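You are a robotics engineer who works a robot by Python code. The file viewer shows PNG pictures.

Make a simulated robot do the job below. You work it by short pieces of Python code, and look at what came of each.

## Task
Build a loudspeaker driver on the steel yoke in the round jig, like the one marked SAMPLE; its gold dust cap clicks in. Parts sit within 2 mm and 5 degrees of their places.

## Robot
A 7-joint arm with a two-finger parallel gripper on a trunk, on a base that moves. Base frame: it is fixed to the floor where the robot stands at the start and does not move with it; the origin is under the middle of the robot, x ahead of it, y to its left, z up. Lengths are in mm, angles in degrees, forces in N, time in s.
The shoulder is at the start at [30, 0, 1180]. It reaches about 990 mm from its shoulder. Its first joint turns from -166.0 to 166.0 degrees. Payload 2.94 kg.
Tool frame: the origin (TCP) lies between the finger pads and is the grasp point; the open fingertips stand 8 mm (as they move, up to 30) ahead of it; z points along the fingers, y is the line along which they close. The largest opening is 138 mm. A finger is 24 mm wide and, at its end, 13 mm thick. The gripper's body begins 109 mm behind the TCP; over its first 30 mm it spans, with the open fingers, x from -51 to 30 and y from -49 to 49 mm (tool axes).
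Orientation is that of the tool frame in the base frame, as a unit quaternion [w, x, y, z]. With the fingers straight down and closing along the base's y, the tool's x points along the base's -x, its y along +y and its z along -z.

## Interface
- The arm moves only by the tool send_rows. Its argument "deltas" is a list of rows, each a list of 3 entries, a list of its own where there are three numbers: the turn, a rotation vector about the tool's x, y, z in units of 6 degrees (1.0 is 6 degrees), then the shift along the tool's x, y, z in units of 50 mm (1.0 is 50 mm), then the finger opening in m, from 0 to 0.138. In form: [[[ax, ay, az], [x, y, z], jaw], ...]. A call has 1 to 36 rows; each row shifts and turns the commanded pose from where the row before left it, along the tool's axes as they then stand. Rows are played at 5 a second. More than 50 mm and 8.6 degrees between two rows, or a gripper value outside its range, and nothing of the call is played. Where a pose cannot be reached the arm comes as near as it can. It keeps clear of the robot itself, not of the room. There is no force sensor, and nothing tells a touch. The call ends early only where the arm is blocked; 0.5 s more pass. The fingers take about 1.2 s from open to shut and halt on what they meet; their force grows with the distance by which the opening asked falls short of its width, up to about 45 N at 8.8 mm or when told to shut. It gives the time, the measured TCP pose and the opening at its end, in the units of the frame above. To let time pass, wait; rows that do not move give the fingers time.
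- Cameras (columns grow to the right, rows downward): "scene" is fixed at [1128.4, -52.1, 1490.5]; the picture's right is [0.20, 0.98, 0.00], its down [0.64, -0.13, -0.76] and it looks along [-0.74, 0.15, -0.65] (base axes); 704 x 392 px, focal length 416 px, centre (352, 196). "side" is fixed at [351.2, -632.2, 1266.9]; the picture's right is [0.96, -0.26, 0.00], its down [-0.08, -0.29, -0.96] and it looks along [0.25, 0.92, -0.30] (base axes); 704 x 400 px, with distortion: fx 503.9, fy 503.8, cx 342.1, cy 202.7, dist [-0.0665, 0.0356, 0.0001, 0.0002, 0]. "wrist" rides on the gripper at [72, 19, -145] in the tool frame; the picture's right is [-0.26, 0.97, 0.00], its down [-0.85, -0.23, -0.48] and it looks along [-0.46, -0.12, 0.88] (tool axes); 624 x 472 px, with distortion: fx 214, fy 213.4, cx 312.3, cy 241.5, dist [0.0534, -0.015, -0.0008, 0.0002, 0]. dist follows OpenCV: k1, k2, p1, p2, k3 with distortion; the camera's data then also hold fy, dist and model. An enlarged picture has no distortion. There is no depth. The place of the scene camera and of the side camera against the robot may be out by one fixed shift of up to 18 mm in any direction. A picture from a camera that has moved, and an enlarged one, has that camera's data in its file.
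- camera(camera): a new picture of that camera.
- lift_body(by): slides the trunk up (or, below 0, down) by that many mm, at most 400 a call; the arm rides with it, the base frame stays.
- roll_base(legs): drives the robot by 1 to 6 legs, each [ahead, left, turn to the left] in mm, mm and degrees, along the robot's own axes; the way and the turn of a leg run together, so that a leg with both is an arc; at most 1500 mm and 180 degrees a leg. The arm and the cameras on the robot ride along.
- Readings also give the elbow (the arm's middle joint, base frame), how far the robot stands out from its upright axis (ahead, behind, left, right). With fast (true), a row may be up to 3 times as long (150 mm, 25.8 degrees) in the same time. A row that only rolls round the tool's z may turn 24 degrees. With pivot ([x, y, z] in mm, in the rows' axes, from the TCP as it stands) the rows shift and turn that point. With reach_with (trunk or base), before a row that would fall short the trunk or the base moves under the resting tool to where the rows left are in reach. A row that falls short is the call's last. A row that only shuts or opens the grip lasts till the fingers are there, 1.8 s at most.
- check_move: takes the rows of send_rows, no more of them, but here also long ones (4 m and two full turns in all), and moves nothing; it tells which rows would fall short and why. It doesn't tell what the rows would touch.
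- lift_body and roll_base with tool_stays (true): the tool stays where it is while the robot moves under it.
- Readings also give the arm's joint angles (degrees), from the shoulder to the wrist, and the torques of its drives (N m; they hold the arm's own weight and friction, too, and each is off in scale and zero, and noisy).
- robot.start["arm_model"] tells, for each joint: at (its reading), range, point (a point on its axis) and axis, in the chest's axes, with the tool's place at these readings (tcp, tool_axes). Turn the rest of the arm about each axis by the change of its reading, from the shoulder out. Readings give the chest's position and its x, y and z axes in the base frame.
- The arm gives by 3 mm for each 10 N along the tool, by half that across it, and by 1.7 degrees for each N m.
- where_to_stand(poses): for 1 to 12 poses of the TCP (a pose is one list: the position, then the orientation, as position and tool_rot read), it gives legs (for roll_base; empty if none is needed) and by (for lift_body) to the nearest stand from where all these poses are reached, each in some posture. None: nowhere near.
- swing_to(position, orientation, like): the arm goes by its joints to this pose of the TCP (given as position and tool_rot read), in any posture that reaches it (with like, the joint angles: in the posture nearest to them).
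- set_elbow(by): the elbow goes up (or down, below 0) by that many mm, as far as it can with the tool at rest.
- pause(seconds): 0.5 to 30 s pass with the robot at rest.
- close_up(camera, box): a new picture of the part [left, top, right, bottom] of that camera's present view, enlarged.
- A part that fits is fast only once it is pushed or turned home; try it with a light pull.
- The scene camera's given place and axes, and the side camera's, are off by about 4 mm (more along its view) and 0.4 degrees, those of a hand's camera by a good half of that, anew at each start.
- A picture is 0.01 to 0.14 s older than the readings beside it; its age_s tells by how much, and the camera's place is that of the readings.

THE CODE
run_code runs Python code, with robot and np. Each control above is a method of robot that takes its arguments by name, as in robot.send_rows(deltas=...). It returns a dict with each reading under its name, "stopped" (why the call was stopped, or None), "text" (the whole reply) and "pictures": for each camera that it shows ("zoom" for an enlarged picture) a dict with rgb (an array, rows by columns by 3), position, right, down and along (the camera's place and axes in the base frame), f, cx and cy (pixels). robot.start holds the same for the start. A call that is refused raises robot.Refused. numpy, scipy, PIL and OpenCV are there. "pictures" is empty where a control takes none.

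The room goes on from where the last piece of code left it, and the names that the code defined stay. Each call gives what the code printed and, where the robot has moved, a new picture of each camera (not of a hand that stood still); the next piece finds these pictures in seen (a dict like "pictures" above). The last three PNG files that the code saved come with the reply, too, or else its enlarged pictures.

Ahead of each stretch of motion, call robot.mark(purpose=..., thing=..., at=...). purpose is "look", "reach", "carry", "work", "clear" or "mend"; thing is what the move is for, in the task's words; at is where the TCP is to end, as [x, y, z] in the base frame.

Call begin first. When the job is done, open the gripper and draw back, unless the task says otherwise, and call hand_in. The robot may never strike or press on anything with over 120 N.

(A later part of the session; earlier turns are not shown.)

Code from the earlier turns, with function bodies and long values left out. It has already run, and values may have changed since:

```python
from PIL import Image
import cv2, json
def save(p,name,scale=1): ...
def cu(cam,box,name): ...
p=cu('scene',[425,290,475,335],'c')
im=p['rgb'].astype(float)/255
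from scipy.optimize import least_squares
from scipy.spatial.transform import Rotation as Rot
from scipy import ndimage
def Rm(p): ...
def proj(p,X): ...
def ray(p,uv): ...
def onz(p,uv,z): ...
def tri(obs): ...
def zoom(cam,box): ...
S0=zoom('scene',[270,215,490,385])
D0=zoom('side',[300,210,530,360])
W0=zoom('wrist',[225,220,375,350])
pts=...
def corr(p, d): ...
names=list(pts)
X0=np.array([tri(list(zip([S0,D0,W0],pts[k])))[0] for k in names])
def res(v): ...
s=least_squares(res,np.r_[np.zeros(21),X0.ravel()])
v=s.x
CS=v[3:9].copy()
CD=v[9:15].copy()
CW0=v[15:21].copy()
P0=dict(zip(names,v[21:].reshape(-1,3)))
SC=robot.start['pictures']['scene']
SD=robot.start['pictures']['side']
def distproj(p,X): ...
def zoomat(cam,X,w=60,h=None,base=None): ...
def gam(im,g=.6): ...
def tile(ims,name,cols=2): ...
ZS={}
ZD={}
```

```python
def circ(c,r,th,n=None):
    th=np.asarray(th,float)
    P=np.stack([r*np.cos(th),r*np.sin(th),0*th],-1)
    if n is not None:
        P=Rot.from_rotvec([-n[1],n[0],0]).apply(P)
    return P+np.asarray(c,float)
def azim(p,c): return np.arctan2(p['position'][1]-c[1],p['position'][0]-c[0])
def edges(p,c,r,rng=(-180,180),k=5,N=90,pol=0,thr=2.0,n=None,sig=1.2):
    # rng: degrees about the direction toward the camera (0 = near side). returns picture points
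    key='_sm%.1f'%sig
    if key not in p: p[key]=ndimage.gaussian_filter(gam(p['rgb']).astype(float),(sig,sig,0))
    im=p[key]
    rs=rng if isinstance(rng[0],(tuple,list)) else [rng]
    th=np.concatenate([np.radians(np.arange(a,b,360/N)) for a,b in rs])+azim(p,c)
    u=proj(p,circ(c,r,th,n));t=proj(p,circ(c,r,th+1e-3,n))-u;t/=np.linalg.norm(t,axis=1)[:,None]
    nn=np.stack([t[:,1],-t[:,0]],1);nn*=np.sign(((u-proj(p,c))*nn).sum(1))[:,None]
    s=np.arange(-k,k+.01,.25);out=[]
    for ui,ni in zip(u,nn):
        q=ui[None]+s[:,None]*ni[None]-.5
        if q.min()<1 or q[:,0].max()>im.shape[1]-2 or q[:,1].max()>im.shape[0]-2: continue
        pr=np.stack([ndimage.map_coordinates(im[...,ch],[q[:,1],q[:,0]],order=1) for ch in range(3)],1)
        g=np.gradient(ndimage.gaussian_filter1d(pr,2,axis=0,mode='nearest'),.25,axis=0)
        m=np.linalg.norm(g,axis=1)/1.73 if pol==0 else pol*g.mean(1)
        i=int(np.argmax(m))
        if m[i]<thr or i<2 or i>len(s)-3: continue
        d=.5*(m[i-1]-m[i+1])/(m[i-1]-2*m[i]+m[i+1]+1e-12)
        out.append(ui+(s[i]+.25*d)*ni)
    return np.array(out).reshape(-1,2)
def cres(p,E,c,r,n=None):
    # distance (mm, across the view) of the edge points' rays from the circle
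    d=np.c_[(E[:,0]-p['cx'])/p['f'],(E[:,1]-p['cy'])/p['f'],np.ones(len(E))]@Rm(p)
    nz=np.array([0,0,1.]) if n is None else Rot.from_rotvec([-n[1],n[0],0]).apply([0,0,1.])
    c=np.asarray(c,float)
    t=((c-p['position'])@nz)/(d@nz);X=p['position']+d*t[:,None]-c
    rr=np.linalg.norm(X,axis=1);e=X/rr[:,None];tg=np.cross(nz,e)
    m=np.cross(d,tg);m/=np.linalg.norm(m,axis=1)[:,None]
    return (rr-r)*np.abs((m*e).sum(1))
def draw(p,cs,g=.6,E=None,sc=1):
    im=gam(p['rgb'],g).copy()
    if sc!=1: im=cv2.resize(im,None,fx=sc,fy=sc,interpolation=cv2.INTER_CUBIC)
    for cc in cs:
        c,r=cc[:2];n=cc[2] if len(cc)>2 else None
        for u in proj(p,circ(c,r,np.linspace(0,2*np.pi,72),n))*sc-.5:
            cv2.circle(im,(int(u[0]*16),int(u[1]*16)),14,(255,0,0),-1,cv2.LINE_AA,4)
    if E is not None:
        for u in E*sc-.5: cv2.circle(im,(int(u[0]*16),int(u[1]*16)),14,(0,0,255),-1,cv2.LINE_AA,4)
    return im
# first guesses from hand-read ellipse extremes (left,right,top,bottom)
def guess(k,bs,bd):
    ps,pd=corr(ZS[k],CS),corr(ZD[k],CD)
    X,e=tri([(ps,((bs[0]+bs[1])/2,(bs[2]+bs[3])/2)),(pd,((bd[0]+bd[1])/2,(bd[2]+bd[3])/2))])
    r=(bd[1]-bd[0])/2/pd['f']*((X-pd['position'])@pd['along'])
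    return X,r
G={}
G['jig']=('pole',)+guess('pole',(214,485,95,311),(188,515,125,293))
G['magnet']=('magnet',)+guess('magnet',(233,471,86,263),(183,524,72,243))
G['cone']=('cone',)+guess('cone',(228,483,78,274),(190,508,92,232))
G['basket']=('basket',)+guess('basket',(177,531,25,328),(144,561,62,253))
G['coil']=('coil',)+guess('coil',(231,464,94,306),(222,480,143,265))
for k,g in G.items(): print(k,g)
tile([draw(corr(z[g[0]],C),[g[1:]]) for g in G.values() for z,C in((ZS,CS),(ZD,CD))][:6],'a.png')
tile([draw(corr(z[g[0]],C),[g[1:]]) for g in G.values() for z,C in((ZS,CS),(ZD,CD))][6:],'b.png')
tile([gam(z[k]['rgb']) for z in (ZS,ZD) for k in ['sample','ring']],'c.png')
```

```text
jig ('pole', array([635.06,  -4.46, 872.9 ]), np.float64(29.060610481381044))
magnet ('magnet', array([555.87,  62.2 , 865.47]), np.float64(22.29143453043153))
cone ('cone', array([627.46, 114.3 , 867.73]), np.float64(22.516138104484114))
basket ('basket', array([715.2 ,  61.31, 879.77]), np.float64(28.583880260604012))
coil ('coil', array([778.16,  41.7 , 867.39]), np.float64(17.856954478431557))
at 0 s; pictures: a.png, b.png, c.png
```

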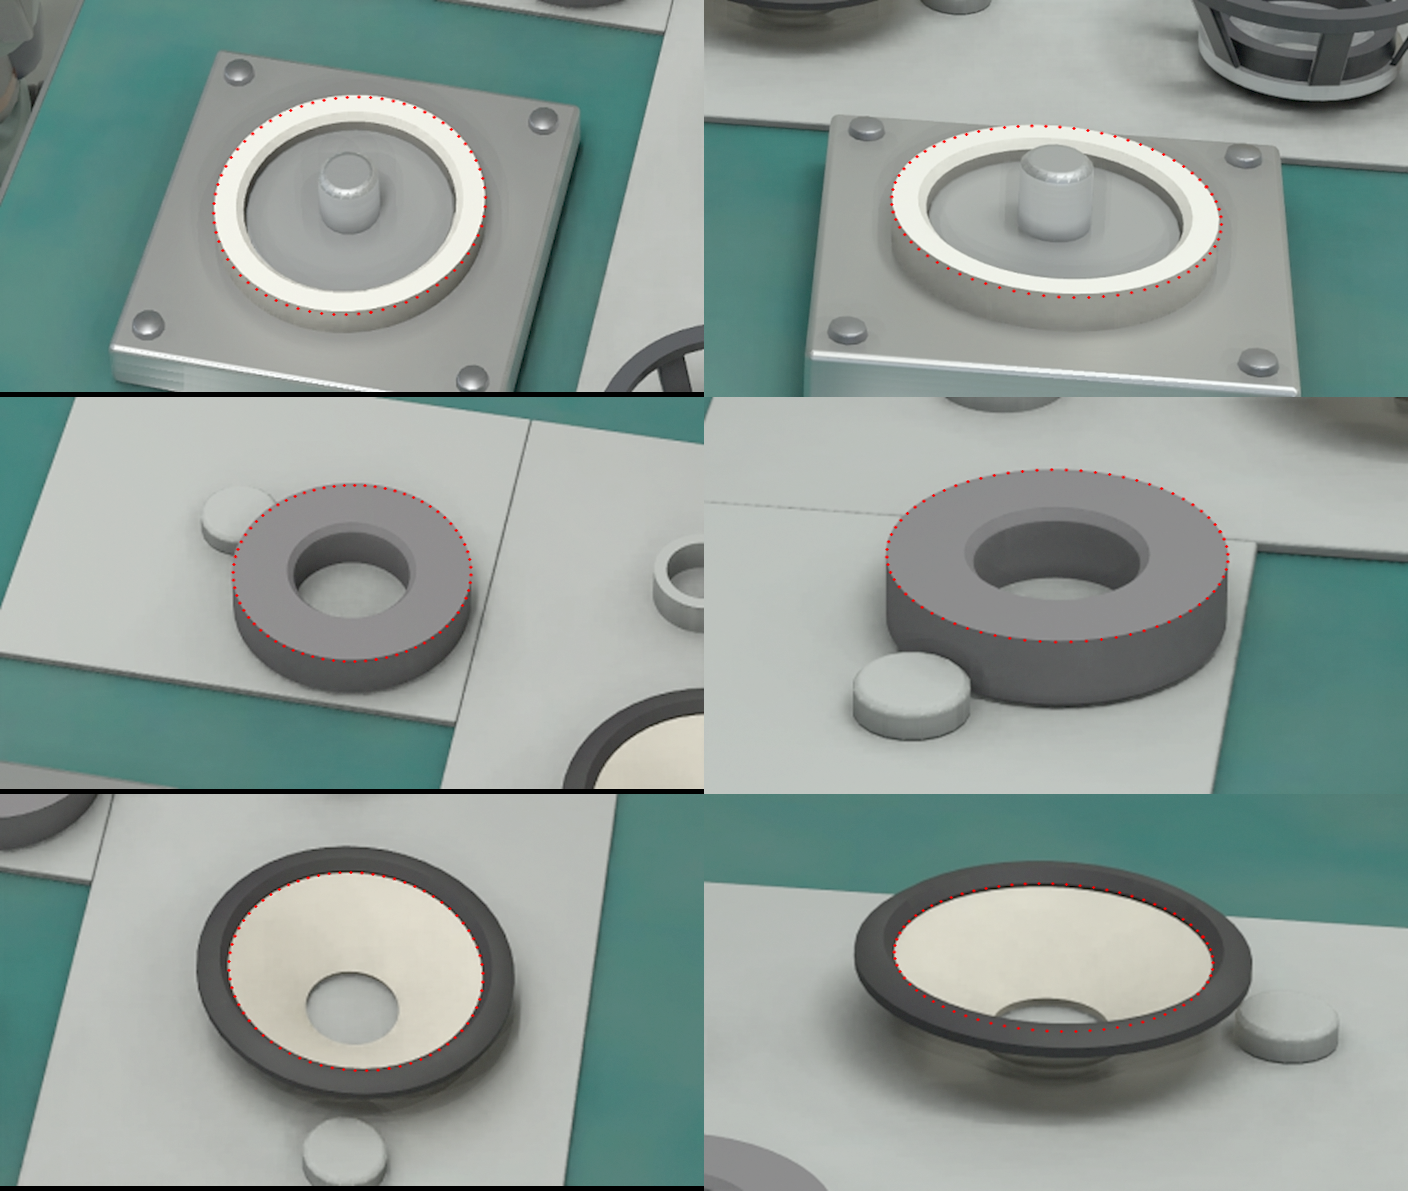

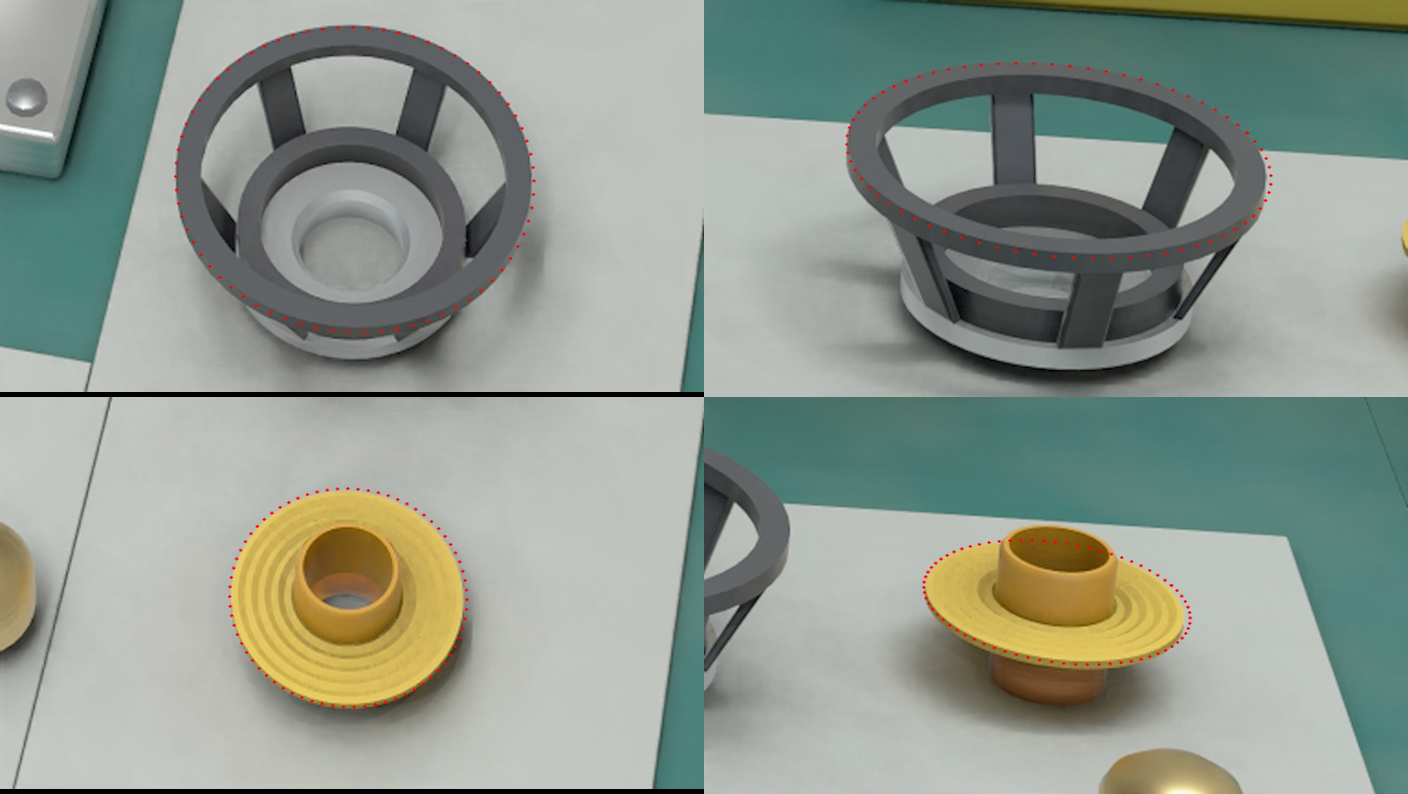

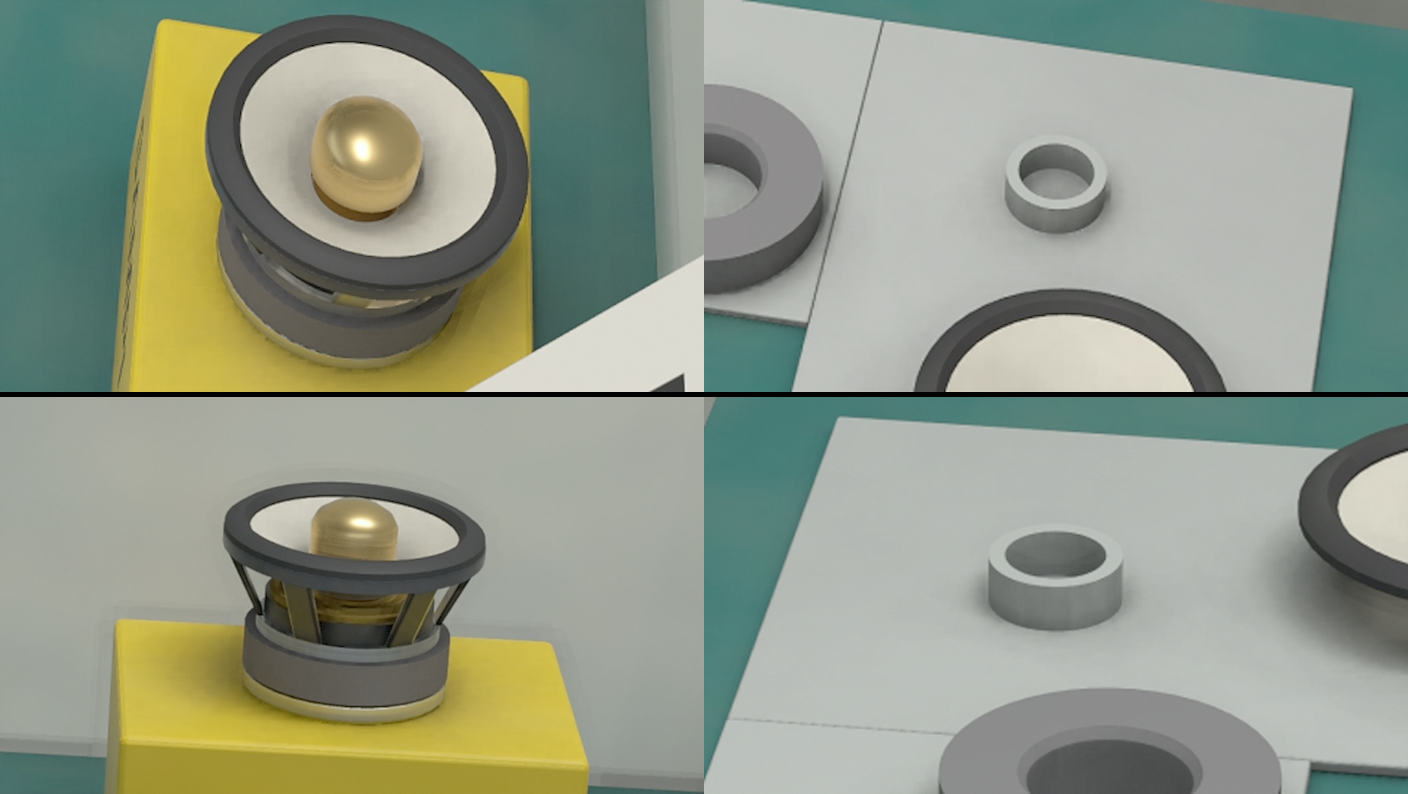

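```python
A=(-180,180);NEAR=(-80,80);FAR=(100,260)
XY={'pole':[635.06,-4.4],'magnet':[555.87,62.2],'cone':[627.46,114.2],'basket':[715.1,61.2],'coil':[778.16,41.8],'cap':[763.5,-13.1],'sample':[788.2,179.1],'ring':[566.6,128]}
# part, name, r, z, scene range, side range
CL=[['pole','jig_out',28.8,873.1,A,A],['pole','jig_in',24.2,873.1,FAR,FAR],['pole','jig_bot',28.8,866,(-60,60),(-70,70)],
['pole','pole_base',6.4,869,(-70,70),(-70,70)],['pole','yoke',22.3,869,(120,240),[(110,150),(210,250)]],['pole','pole_top',4.8,881,A,FAR],
['magnet','top',22.2,865.4,A,A],['magnet','bot',22.2,855.4,(-70,70),(-10,70)],['magnet','ch',12.2,865.4,A,A],['magnet','hole',11,864.2,FAR,FAR],['magnet','hbot',11,855.4,(130,230),(150,210)],
['cone','in',22.4,867.6,A,FAR],['cone','out',28,867.6,A,[(-120,-60),(60,120)]],['cone','neck',8.3,857.5,(120,240),(140,220)],['cone','crest',25,869.4,None,(150,210)],
['basket','rim',28.2,880,A,A],['basket','rimbot',28.2,877,(-50,50),(-70,70)],['basket','rimin',24.6,880,A,A],['basket','plate_bot',20,858.4,(-40,40),(-70,70)],['basket','plate_top',20,861.4,None,(-70,70)],['basket','seat',18.2,866.4,FAR,(140,220)],['basket','seatin',15,866.4,FAR,(140,220)],['basket','hole',9.6,861.4,A,None],
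['coil','spider',17.5,867.3,FAR,[(100,140),(220,260)]],['coil','spiderb',17.5,866.4,NEAR,NEAR],['coil','tubein',7.1,874.4,A,A],['coil','tubebase',8.2,867.3,NEAR,NEAR],['coil','bot',8,855.6,None,(-70,70)],
['cap','body_bot',10.2,861.4,(-70,70),(-80,80)],['cap','stem_bot',5.5,855.6,None,(-50,50)],
['sample','in',22.4,934,A,FAR],['sample','rimbot',28.2,930.5,(-50,50),(-70,70)],['sample','magtop',22.2,912,(-40,40),(-70,70)],['sample','magbot',22.2,902,(-50,50),(-70,70)],['sample','capbot',10.2,931,(-50,50),None],['sample','neck',8.3,925,(-30,30),None],
['ring','out',8.6,862,A,A],['ring','in',6.3,862,A,A],['ring','bot',8.6,855.4,NEAR,NEAR]]
def showparts(ks,name):
    tile([draw(corr(z[k],C),[([*XY[k],c[3]],c[2]) for c in CL if c[0]==k]) for k in ks for z,C in((ZS,CS),(ZD,CD))],name)
showparts(['pole','magnet','cone'],'a.png');showparts(['basket','coil'],'b.png');showparts(['cap','sample'],'c.png')
```

```text
at 0 s; pictures: a.png, b.png, c.png
```

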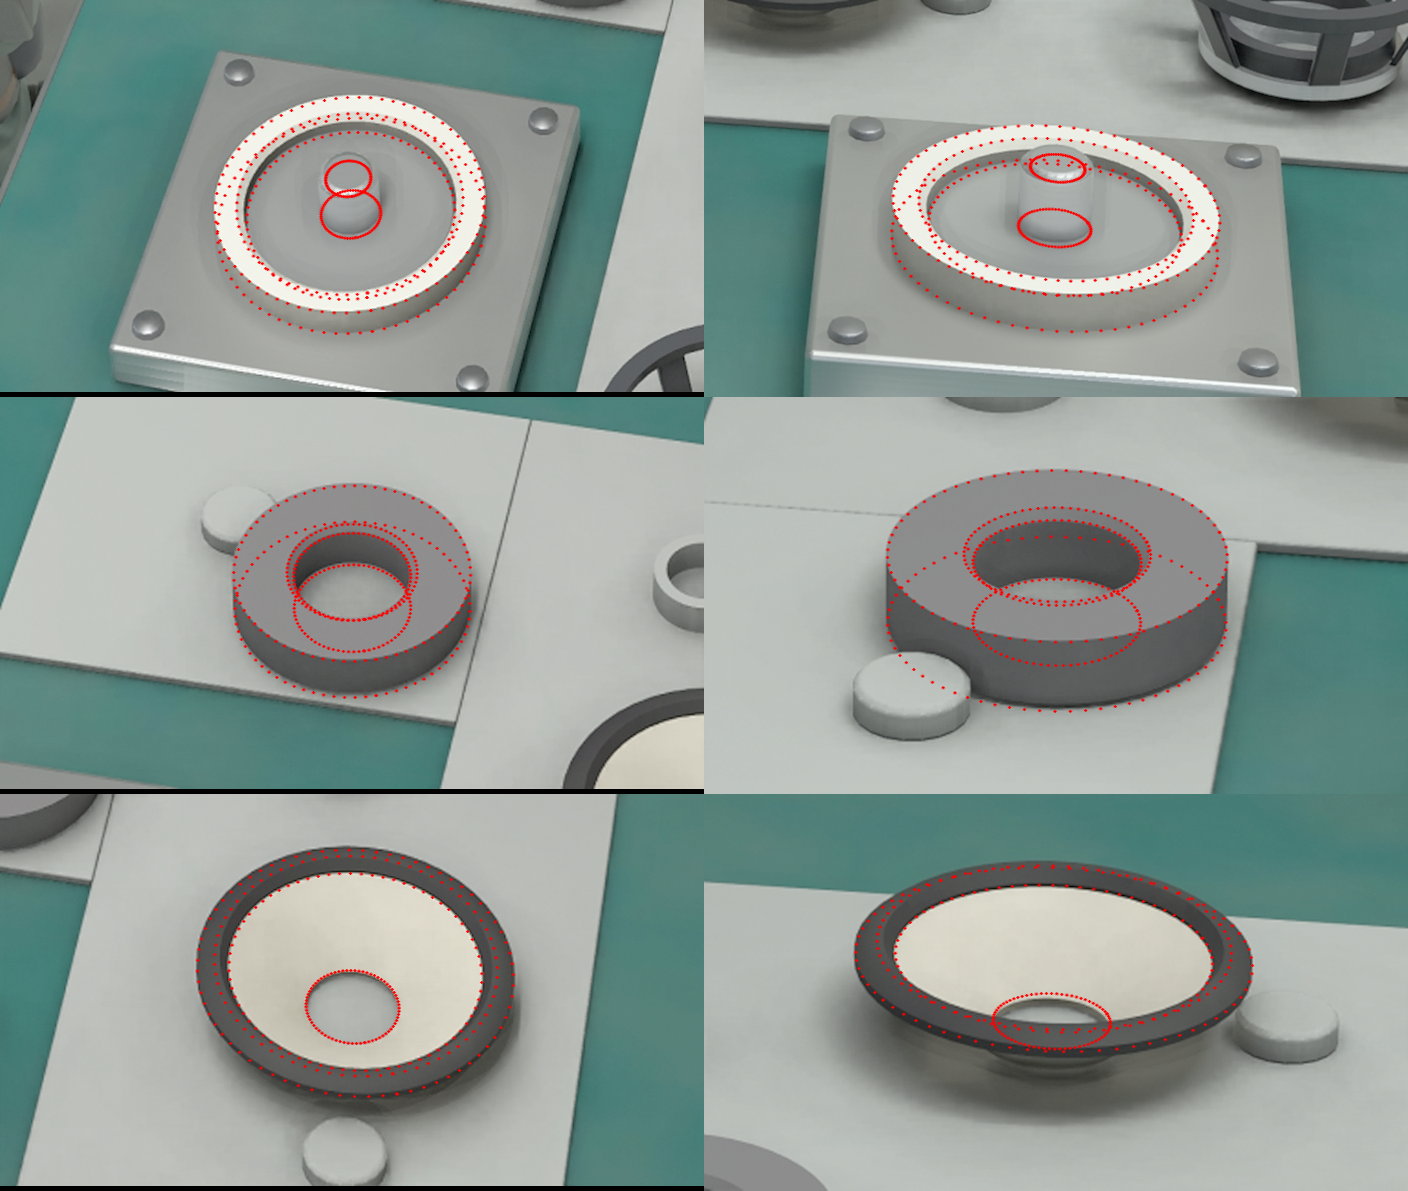

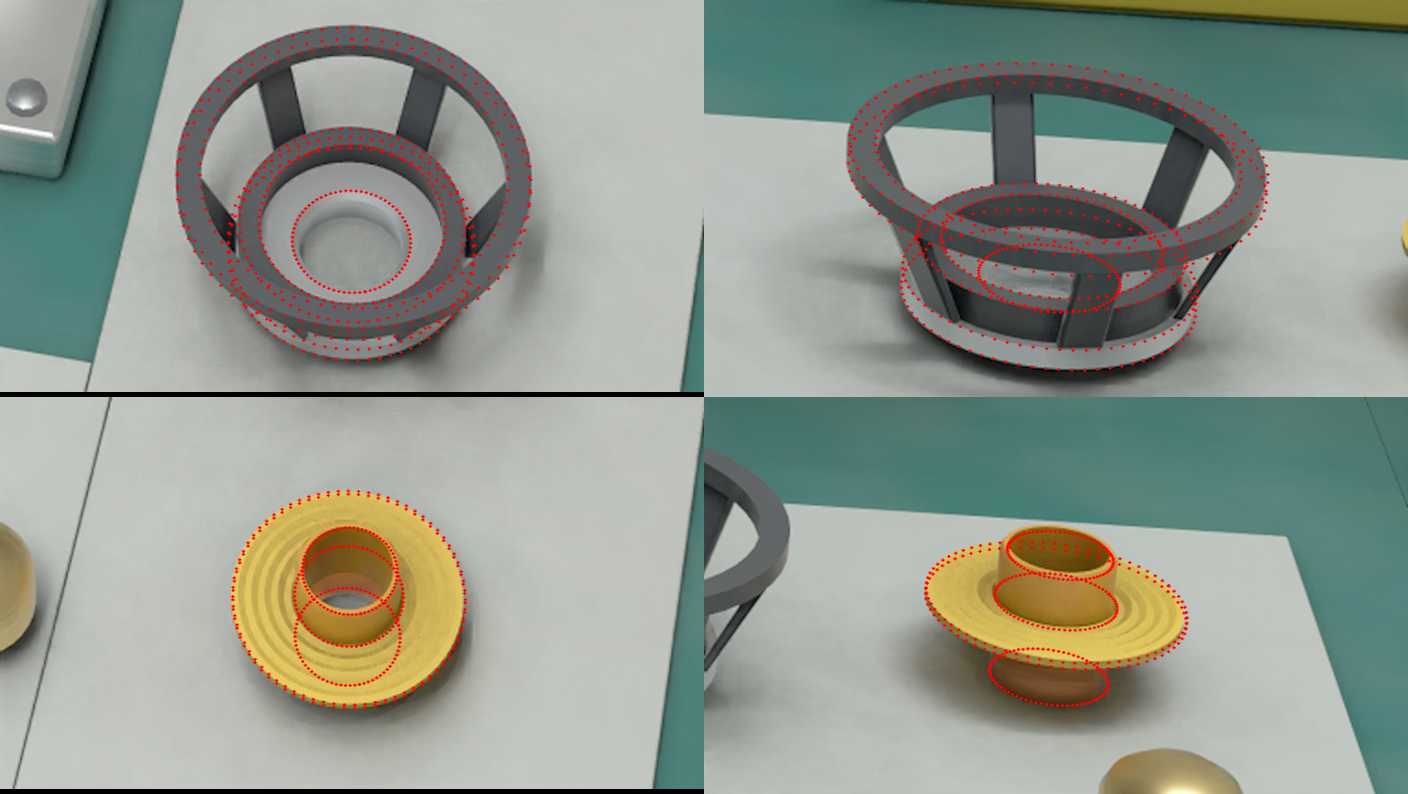

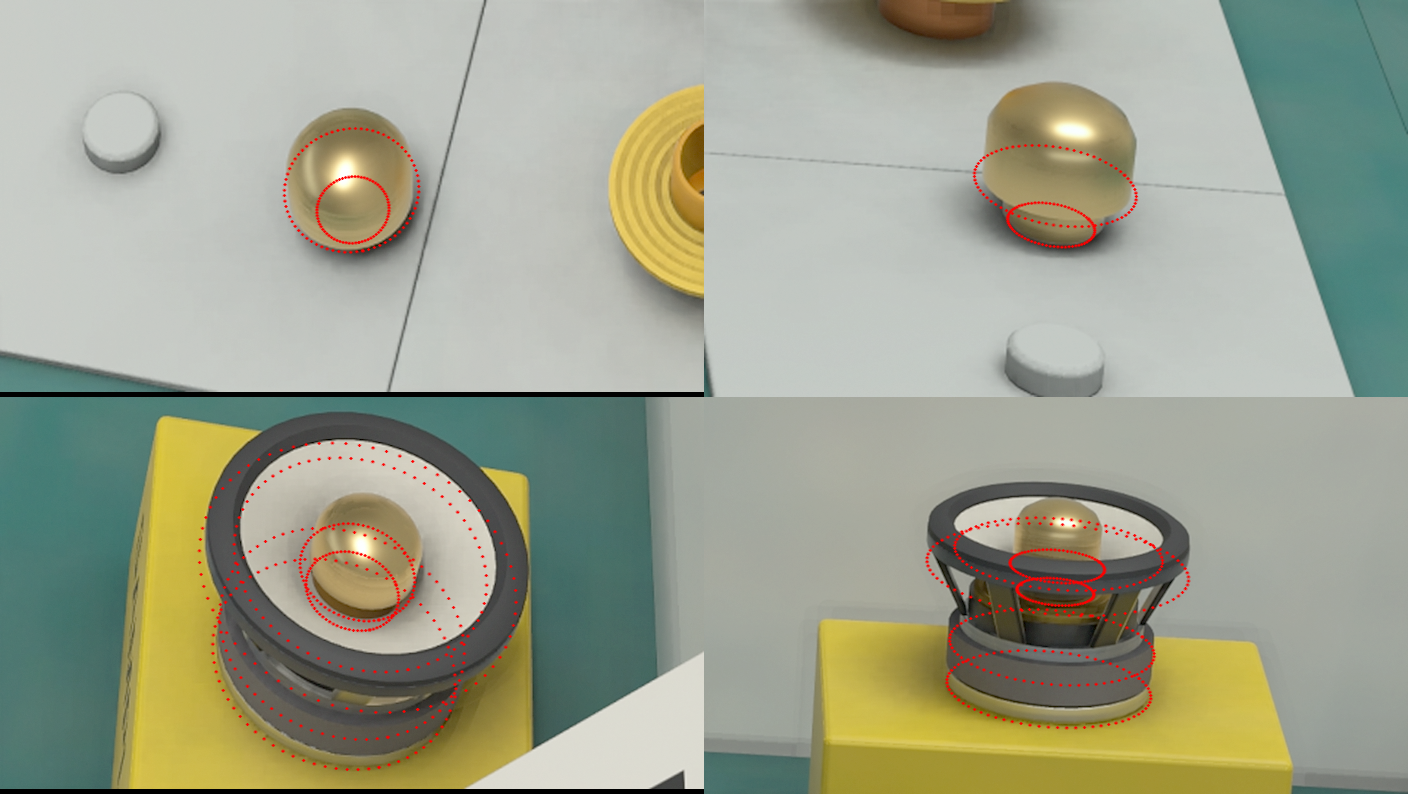

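```python
def setc(k,n,r=None,z=None):
    for c in CL:
        if c[0]==k and c[1]==n:
            if r: c[2]=r
            if z: c[3]=z
setc('pole','pole_top',4.7,882.7);setc('pole','pole_base',6.3,870);setc('pole','yoke',22.2,870);setc('cone','neck',8.2,856.8);setc('magnet','bot',22.2,856.2)
setc('cap','body_bot',9.5,861.6);setc('coil','tubein',7.1,875.1);setc('coil','tubebase',8.1,867.8)
setc('sample','in',22.4,939.3);setc('sample','rimbot',28.2,936);setc('sample','magtop',22.2,916.7);setc('sample','magbot',22.2,906.7);setc('sample','capbot',9.5,934);setc('sample','neck',8.2,928.2)
XY['sample']=[788.0,179.3]
CL=[c for c in CL if (c[0],c[1]) not in [('cone','crest')]]
parts=list(XY)
def fit_all(k):
    global CS,CD
    obs=[]
    for i,c in enumerate(CL):
        for cam,z,C,rg in(('s',ZS,CS,c[4]),('d',ZD,CD,c[5])):
            if rg is None: continue
            p=corr(z[c[0]],C);E=edges(p,[*XY[c[0]],c[3]],c[2],rg,k=k,thr=1.2)
            z[c[0]]['_sm1.2']=p['_sm1.2']
            if len(E): obs.append((i,cam,z[c[0]],E))
    v0=np.r_[CS,CD,np.ravel([XY[q] for q in parts]),np.ravel([c[2:4] for c in CL])]
    def f(v):
        xy=dict(zip(parts,v[12:12+2*len(parts)].reshape(-1,2)));rz=v[12+2*len(parts):].reshape(-1,2)
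        r=[cres(corr(p,v[:6] if cam=='s' else v[6:12]),E,[*xy[CL[i][0]],rz[i,1]],rz[i,0])/.1 for i,cam,p,E in obs]
        r+=[(v[:12]-v0[:12])/np.array([2,2,2,.2,.2,.2]*2),(v[12:]-v0[12:])/1.5]
        return np.concatenate(r)
    s=least_squares(f,v0,loss='soft_l1',max_nfev=15,x_scale='jac');v=s.x
    CS,CD=v[:6].copy(),v[6:12].copy()
    for q,xy in zip(parts,v[12:12+2*len(parts)].reshape(-1,2)): XY[q]=list(xy)
    for c,rz in zip(CL,v[12+2*len(parts):].reshape(-1,2)): c[2],c[3]=rz
    print('med res',np.median(np.abs(s.fun))*.1);return obs
import time;t=time.time()
obs=fit_all(5);print(time.time()-t);obs=fit_all(3)
print(CS,CD)
for q in parts: print(q,np.round(XY[q],2),[(c[1],round(float(c[2]),2),round(float(c[3]),2)) for c in CL if c[0]==q])
showparts(['cap','sample'],'c.png')
```

```text
med res 0.052052229265941434
32.30805730819702
med res 0.028798516446392954
[0.34 3.1  3.36 0.23 0.29 0.02] [ 3.04  1.62  3.76 -0.1  -0.28 -0.07]
pole [635.34  -4.03] [('jig_out', 28.7, 872.93), ('jig_in', 24.05, 872.98), ('jig_bot', 28.67, 865.39), ('pole_base', 6.45, 869.45), ('yoke', 21.64, 869.67), ('pole_top', 4.85, 882.6)]
magnet [556.55  61.76] [('top', 22.24, 865.69), ('bot', 21.74, 855.56), ('ch', 12.01, 865.75), ('hole', 10.85, 864.32), ('hbot', 10.97, 855.79)]
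cone [627.8  113.53] [('in', 22.2, 867.92), ('out', 27.96, 868.45), ('neck', 8.31, 857.22)]
basket [715.1   61.17] [('rim', 28.14, 880.28), ('rimbot', 28.19, 877.39), ('rimin', 24.12, 880.31), ('plate_bot', 19.65, 858.4), ('plate_top', 19.75, 861.57), ('seat', 18.28, 866.44), ('seatin', 14.64, 866.58), ('hole', 9.55, 861.61)]
coil [777.97  41.9 ] [('spider', 17.26, 867.55), ('spiderb', 16.89, 866.17), ('tubein', 6.68, 875.33), ('tubebase', 8.35, 867.91), ('bot', 7.77, 855.49)]
cap [763.96 -12.38] [('body_bot', 9.3, 861.32), ('stem_bot', 3.27, 853.3)]
sample [788.02 178.43] [('in', 22.23, 939.47), ('rimbot', 28.26, 935.59), ('magtop', 23.1, 918.25), ('magbot', 21.94, 906.96), ('capbot', 9.43, 933.6), ('neck', 8.14, 928.62)]
ring [567.4  126.85] [('out', 8.5, 861.75), ('in', 7.05, 862.75), ('bot', 9.31, 855.76)]
at 0 s; pictures: c.png
```

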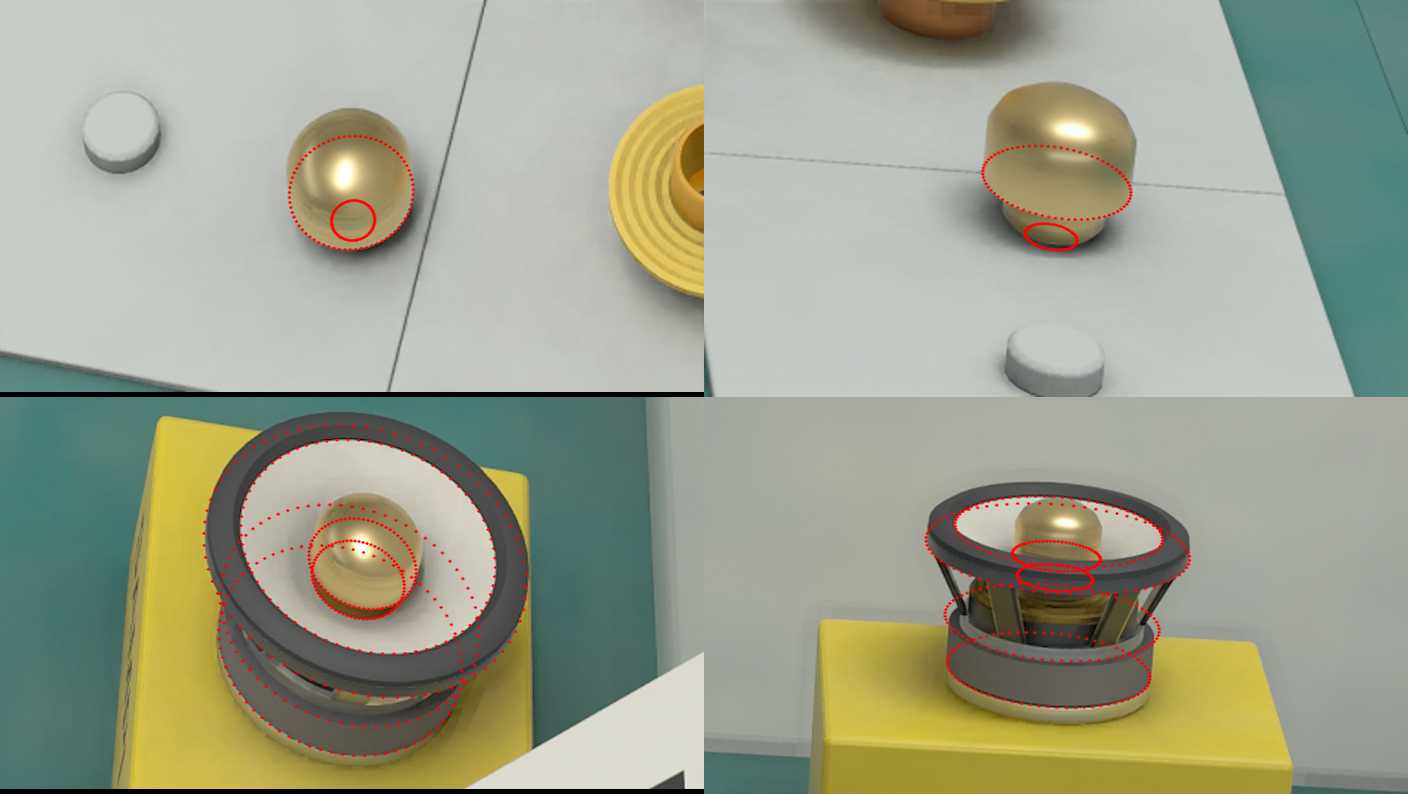

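```python
F1=zoom('scene',[345,0,415,55]);F2=zoom('scene',[425,0,495,50]);F3=zoom('side',[160,40,245,110])
tile([gam(F1['rgb']),gam(F2['rgb']),gam(F3['rgb'])],'a.png')
F4=zoom('wrist',[130,215,270,350]);F5=zoom('wrist',[385,160,525,300])
tile([gam(F4['rgb'],.5),gam(F5['rgb'],.5)],'b.png')
print(robot.start['text'])
```

```text
clock: 0.0
position: [362.1, 235.5, 1200.5]
tool_rot: [0.0, 0.0, 1.0, -0.001]
width: 138.0
joint angles: [-36.4, 4.4, -1.1, 101.7, 0.1, 73.9, 35.2]
joint torques: [-1.38, -11.02, -0.39, -7.49, 0.12, -0.02, -0.06]
elbow: [81.4, 37.5, 1536.1]
trunk travel left (down, up): [-400.0, 54.0]
robot x, y, heading: [0.2, -1.6, -0.1]
stands out: [414.0, 283.0, 329.0, 283.0]
chest position: [-0.4, 1.6, 1180.0]
chest axes: [[1.0, 0.0, 0.0], [0.0, 1.0, 0.0], [0.0, 0.0, 1.0]]
at 0 s; pictures: a.png, b.png
```

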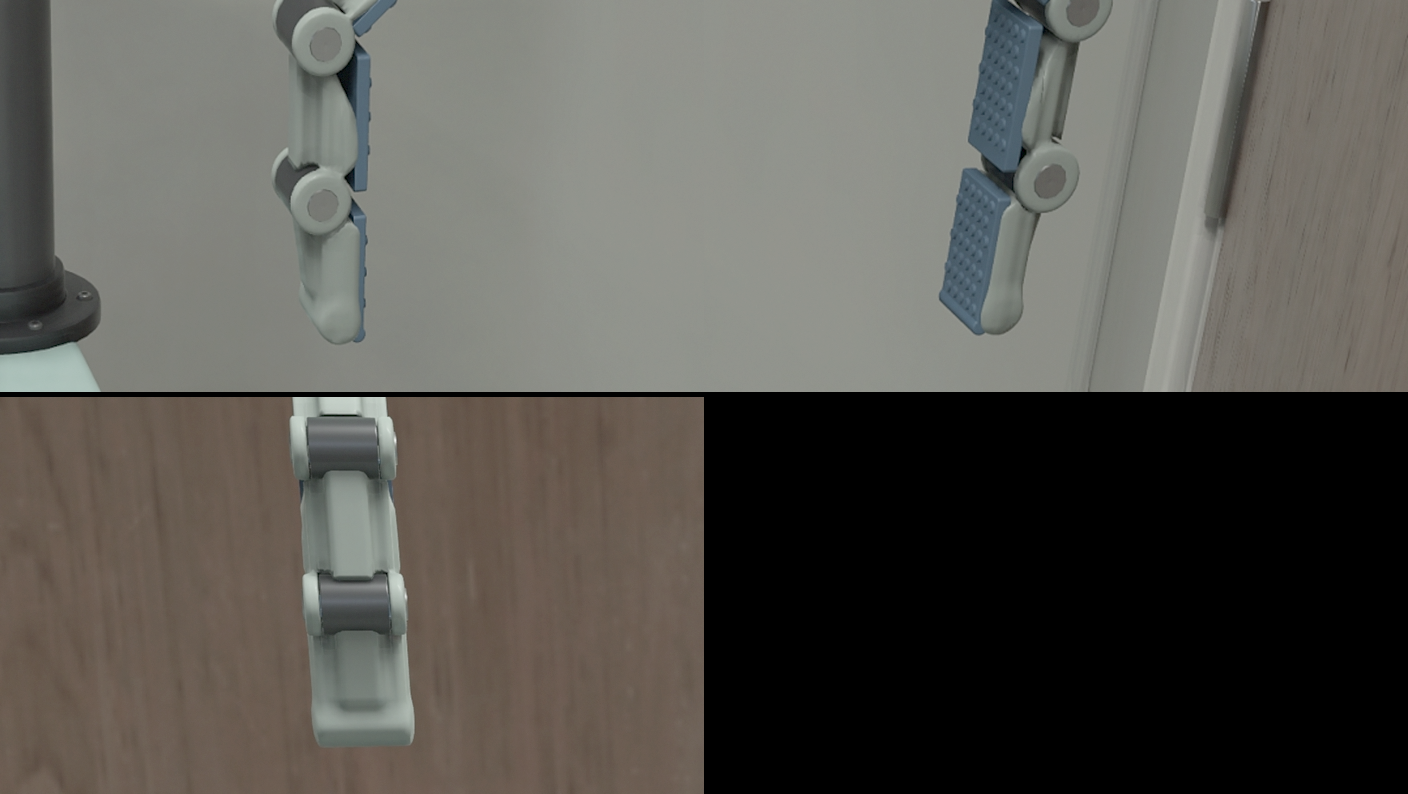

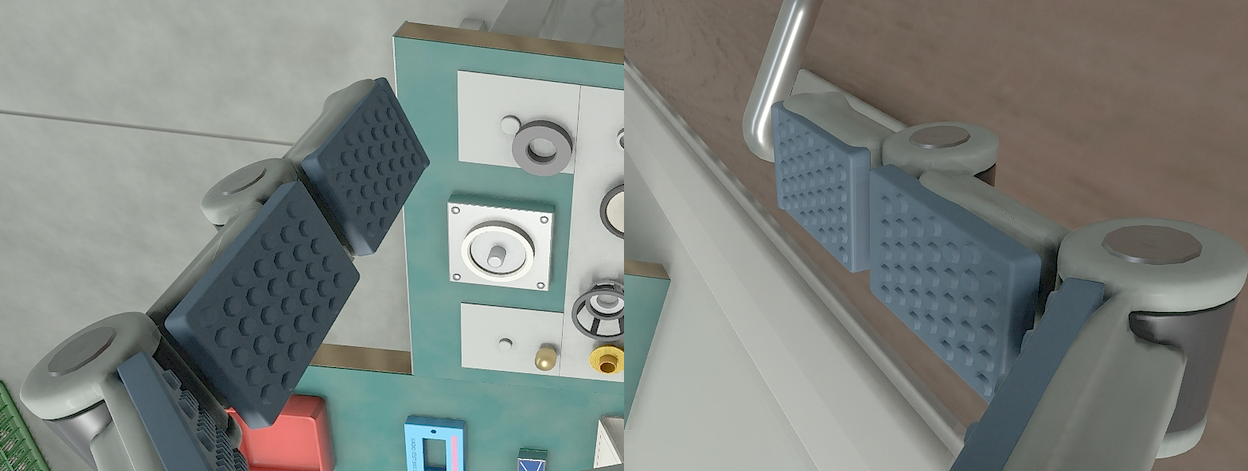

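```python
def ang(p,uv,z,c):
    X=onz(p,uv,z)[:2]-c; return round(np.degrees(np.arctan2(X[1],X[0])),1),round(np.hypot(*X),1)
pb=corr(ZD['basket'],CD);ps=corr(ZD['sample'],CD);pbs=corr(ZS['basket'],CS)
print('basket',ang(pb,(378,347),861.6,XY['basket']),ang(pb,(308,94),877.4,XY['basket']),ang(pbs,(275,75),877.4,XY['basket']),ang(pbs,(430,73),877.4,XY['basket']))
print('sample',ang(ps,(309,246),920.1,XY['sample']),ang(ps,(399,252),920.1,XY['sample']))
for nm,uv in [('p1',(252,56)),('p2',(351,156)),('p3',(183,282))]: print(nm,onz(corr(S0,CS),uv,859.6))
for nm,uv in [('t1',(183,4)),('t2',(580,60)),('t3',(47,335))]: print(nm,onz(corr(S0,CS),uv,854))
print('board', tri([(corr(S0,CS),(606,242)),(corr(zoom('side',[500,120,600,180]),CD),(210,120))]))
def Ryaw(psi): return Rot.from_euler('z',psi,degrees=True).as_matrix()@np.diag([-1.,1,-1])
def quat(R): q=Rot.from_matrix(R).as_quat(); return [float(q[3]),*map(float,q[:3])]
poses=[[*map(float,XY[k]),z]+quat(Ryaw(30)) for k in ['pole','magnet','cone','basket','coil','cap'] for z in (890.,980.)]
print(robot.where_to_stand(poses=poses)['text'])
W1=robot.camera(camera='scene')['pictures']['scene']
p=zoom('scene',[200,80,440,300]);save(p,'a.png',1.5)
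```

```text
basket (np.float64(-102.0), np.float64(19.3)) (np.float64(78.3), np.float64(24.1)) (np.float64(-160.9), np.float64(23.8)) (np.float64(136.5), np.float64(24.6))
sample (np.float64(-140.2), np.float64(20.8)) (np.float64(-86.7), np.float64(21.4))
p1 [532.89  43.59 859.6 ]
p2 [659.64 103.24 859.6 ]
p3 [745.05 -45.22 859.6 ]
t1 [446.15  -8.98 854.  ]
t2 [592.44 336.59 854.  ]
t3 [ 763.25 -143.6   854.  ]
board (array([ 918.11,  142.6 , 1116.85]), [1.1586042518958486, 1.1586042518957183])
legs: [[225.0, -150.0, 0.0]]
by: 0.0
at 0 s; pictures: scene, wrist, side, a.png
```

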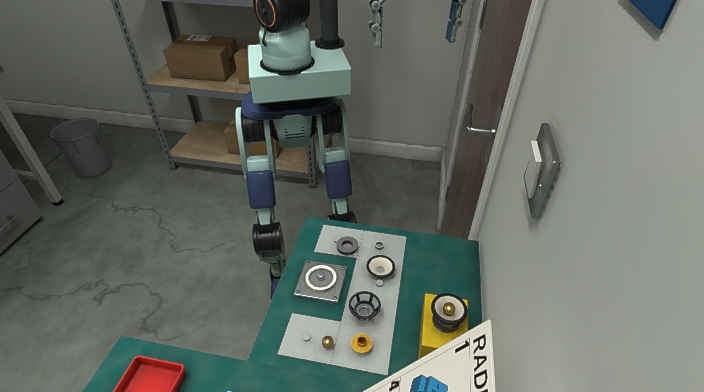

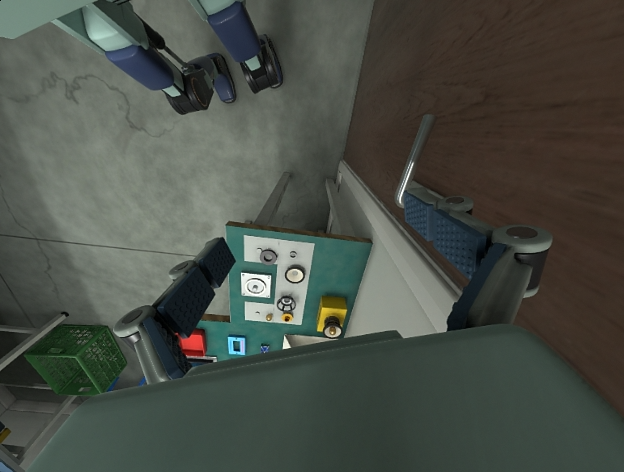

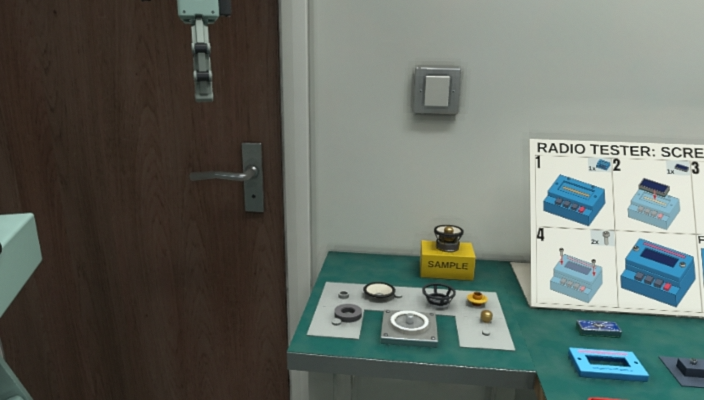

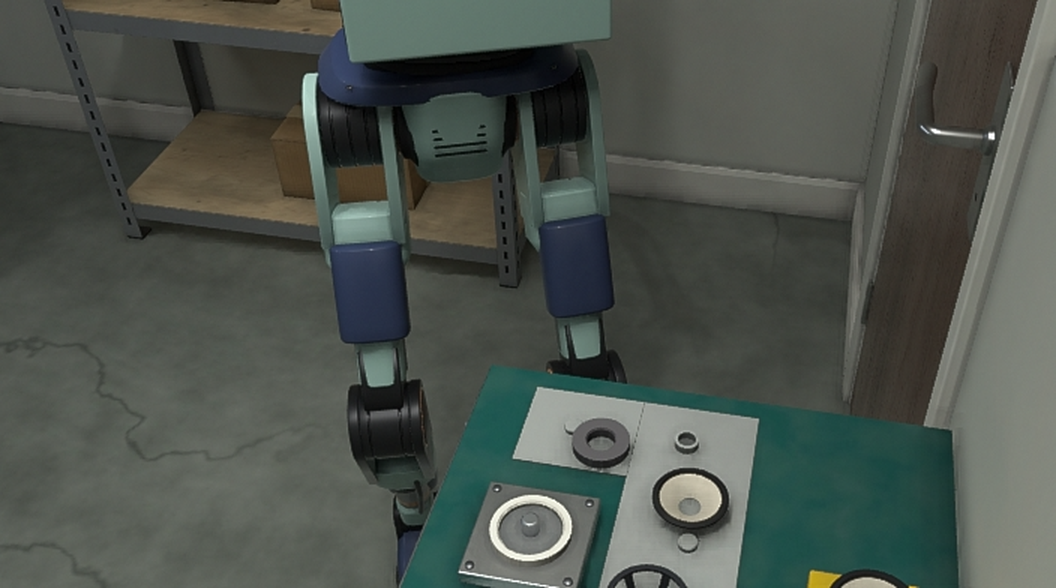

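```python
def q2R(q): return Rot.from_quat([q[1],q[2],q[3],q[0]]).as_matrix()
cmd={'p':np.array(robot.start['position'],float),'R':Ryaw(0),'j':138.}
def mkrows(poses,start=None):
    p,R=(start or cmd)['p'].copy(),(start or cmd)['R'].copy();rows=[]
    for P,Q,j in poses:
        P=np.asarray(P,float)
        rows.append([[float(x) for x in np.degrees(Rot.from_matrix(R.T@Q).as_rotvec())/6],[float(x) for x in R.T@(P-p)/50],float(j)/1000])
        p,R=P,Q
    return rows
for sh in ([100,0,0],[140,0,0],[140,-50,0]):
    ps=[(np.array([*XY[k],z])-sh,Ryaw(30),60) for k in ['magnet','pole','basket','coil','cone','cap'] for z in (970.,885.)]
    print(sh,robot.check_move(deltas=mkrows(ps))['text'])
for k in ['magnet','pole','basket','coil','cone','cap']:
    print(k,robot.where_to_stand(poses=[[*map(float,XY[k]),z]+quat(Ryaw(30)) for z in (885.,970.)])['text'].replace('\n',' '))
```

```text
[100, 0, 0] every row is in reach
[140, 0, 0] every row is in reach
[140, -50, 0] every row is in reach
magnet legs: [] by: 0.0
pole legs: [[75.0, 0.0, 0.0]] by: 0.0
basket legs: [[150.0, 0.0, 0.0]] by: 0.0
coil legs: [[225.0, -150.0, 0.0]] by: 0.0
cone legs: [[75.0, 0.0, 0.0]] by: 0.0
cap legs: [[225.0, -150.0, 0.0]] by: 0.0
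at 0 s; pictures: scene, wrist, side
```

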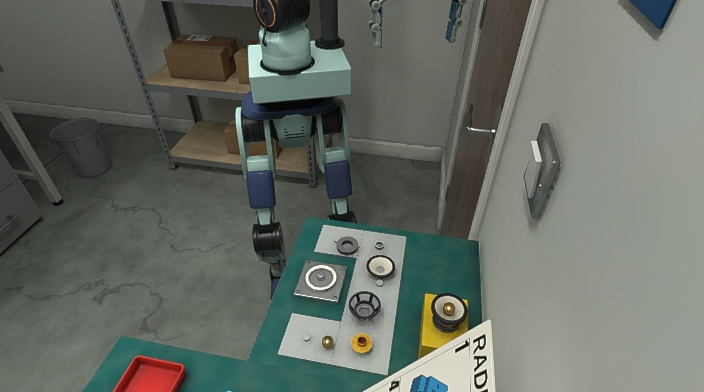

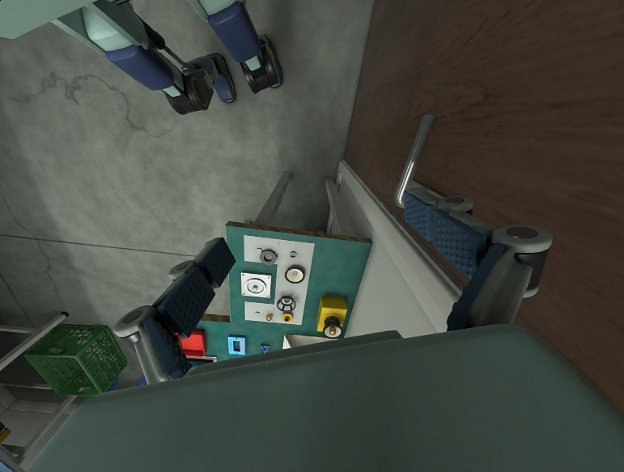

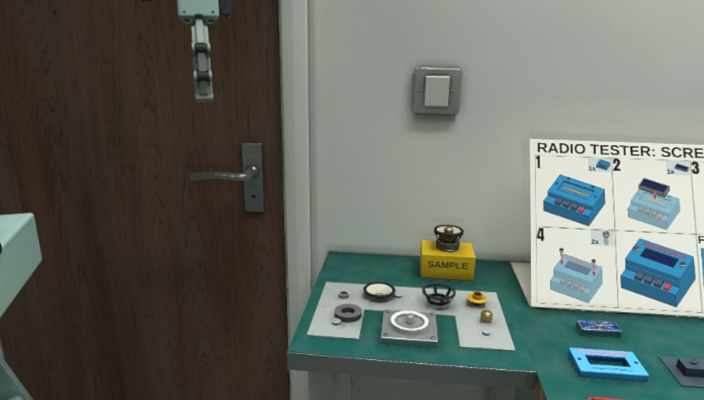

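```python
def show(r):
    print({k:r[k] for k in ['stopped','clock','position','tool_rot','width','joint angles','joint torques','chest position','robot x, y, heading'] if k in r})
robot.mark(purpose='reach',thing='magnet ring',at=[556,62,935])
r=robot.roll_base(legs=[[140,-50,0]]);show(r);last=r
```

```text
{'stopped': None, 'clock': 1.6, 'position': [498.6, 185.2, 1198.9], 'tool_rot': [0.0, 0.001, 1.0, -0.001], 'width': 138.0, 'joint angles': [-36.4, 4.4, -1.1, 101.7, 0.1, 73.9, 35.2], 'joint torques': [-1.19, -10.95, -0.48, -7.51, 0.21, 0.04, -0.11], 'chest position': [136.6, -47.9, 1180.1], 'robot x, y, heading': [137.9, -46.5, -0.2]}
at 2 s; pictures: scene, wrist, side
```

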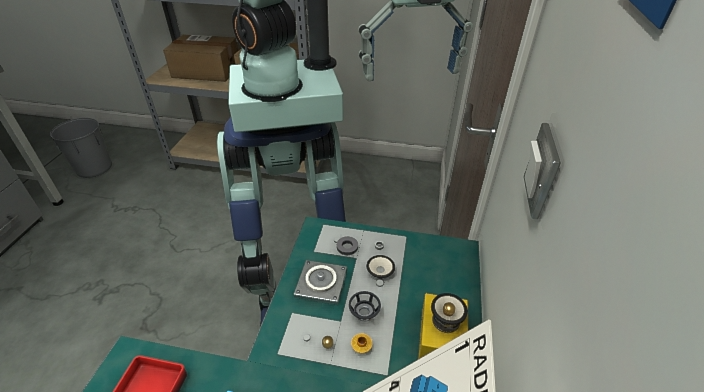

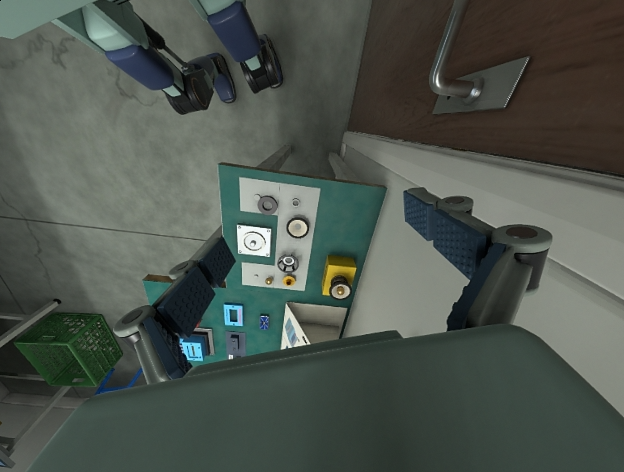

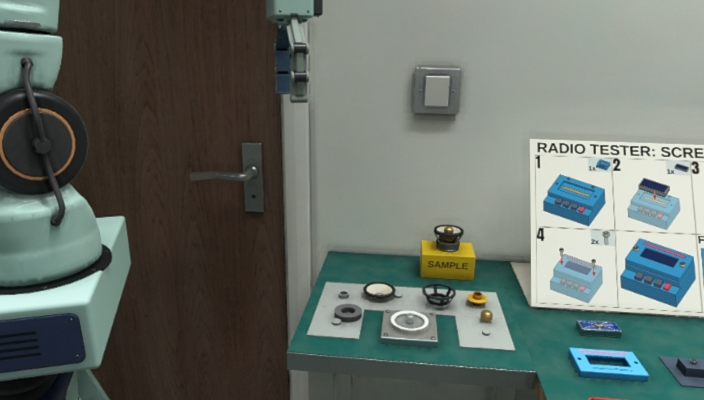

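```python
WZ1=zoom('wrist',[225,170,365,305]);read1=last
from scipy.spatial.transform import Slerp
from scipy.interpolate import CubicSpline,PchipInterpolator
cmd={'p':np.array(last['position'],float),'R':Ryaw(-0.15),'j':138.}
LOG=[]
def play(poses):
    global last
    r=robot.send_rows(deltas=mkrows(poses))
    cmd['p'],cmd['R'],cmd['j']=np.array(poses[-1][0],float),poses[-1][1],poses[-1][2]
    last=r;LOG.append((cmd['p'].copy(),cmd['R'].copy(),r['position'],r['tool_rot'],r['width']))
    show(r);print('cmd',cmd['p'],'read-cmd',np.array(r['position'])-cmd['p'],'rot err',np.degrees(Rot.from_matrix(q2R(r['tool_rot'])@cmd['R'].T).as_rotvec()))
    return r
def ease(t): return t*t*(3-2*t)
def seg(p1,R1=None,j1=None,n=None,v=35,start=None,via=None,jw=(0,1),rw=(0,1)):
    # smooth stretch; via = Bezier control points
    s=start or (cmd['p'],cmd['R'],cmd['j']);p0,R0,j0=np.array(s[0],float),s[1],s[2]
    R1=R0 if R1 is None else R1;j1=j0 if j1 is None else j1
    C=np.array([p0]+[np.array(x,float) for x in (via or [])]+[np.array(p1,float)])
    from math import comb
    tt=np.linspace(0,1,400);m=len(C)-1
    B=sum(comb(m,i)*(tt**i*(1-tt)**(m-i))[:,None]*C[i] for i in range(m+1))
    L=np.r_[0,np.cumsum(np.linalg.norm(np.diff(B,axis=0),axis=1))]
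    rv=Rot.from_matrix(R0.T@R1).as_rotvec()
    n=n or int(max(2,np.ceil(1.5*L[-1]/v),np.ceil(1.5*np.degrees(np.linalg.norm(rv))/7/(rw[1]-rw[0]))))
    out=[]
    for i in range(1,n+1):
        t=i/n;e=ease(t)
        P=np.array([np.interp(e*L[-1],L,B[:,a]) for a in range(3)]) if L[-1]>1e-9 else p0
        er=ease(np.clip((t-rw[0])/(rw[1]-rw[0]),0,1))
        jj=j0+(j1-j0)*np.clip((t-jw[0])/(jw[1]-jw[0]),0,1)
        out.append((P,R0@Rot.from_rotvec(rv*er).as_matrix(),jj))
    return out
r=play(seg([556.5,61.8,922],Ryaw(30),58,via=[[556.5,61.8,1050]],v=42,jw=(0,.7),rw=(0,.85)))
```

```text
{'stopped': None, 'clock': 4.5, 'position': [559.4, 60.3, 923.5], 'tool_rot': [0.001, -0.259, 0.966, 0.0], 'width': 57.6, 'joint angles': [-18.6, 28.4, -3.1, 121.5, 2.9, 30.0, -16.7], 'joint torques': [-1.52, -15.21, -0.56, -3.99, 0.05, 0.04, -0.02], 'chest position': [136.8, -47.9, 1180.1], 'robot x, y, heading': [136.1, -44.6, -0.0]}
cmd [556.5  61.8 922. ] read-cmd [ 2.9 -1.5  1.5] rot err [ 0.03 -0.11  0.02]
at 5 s; pictures: scene, wrist, side, 055_zoom.png
```

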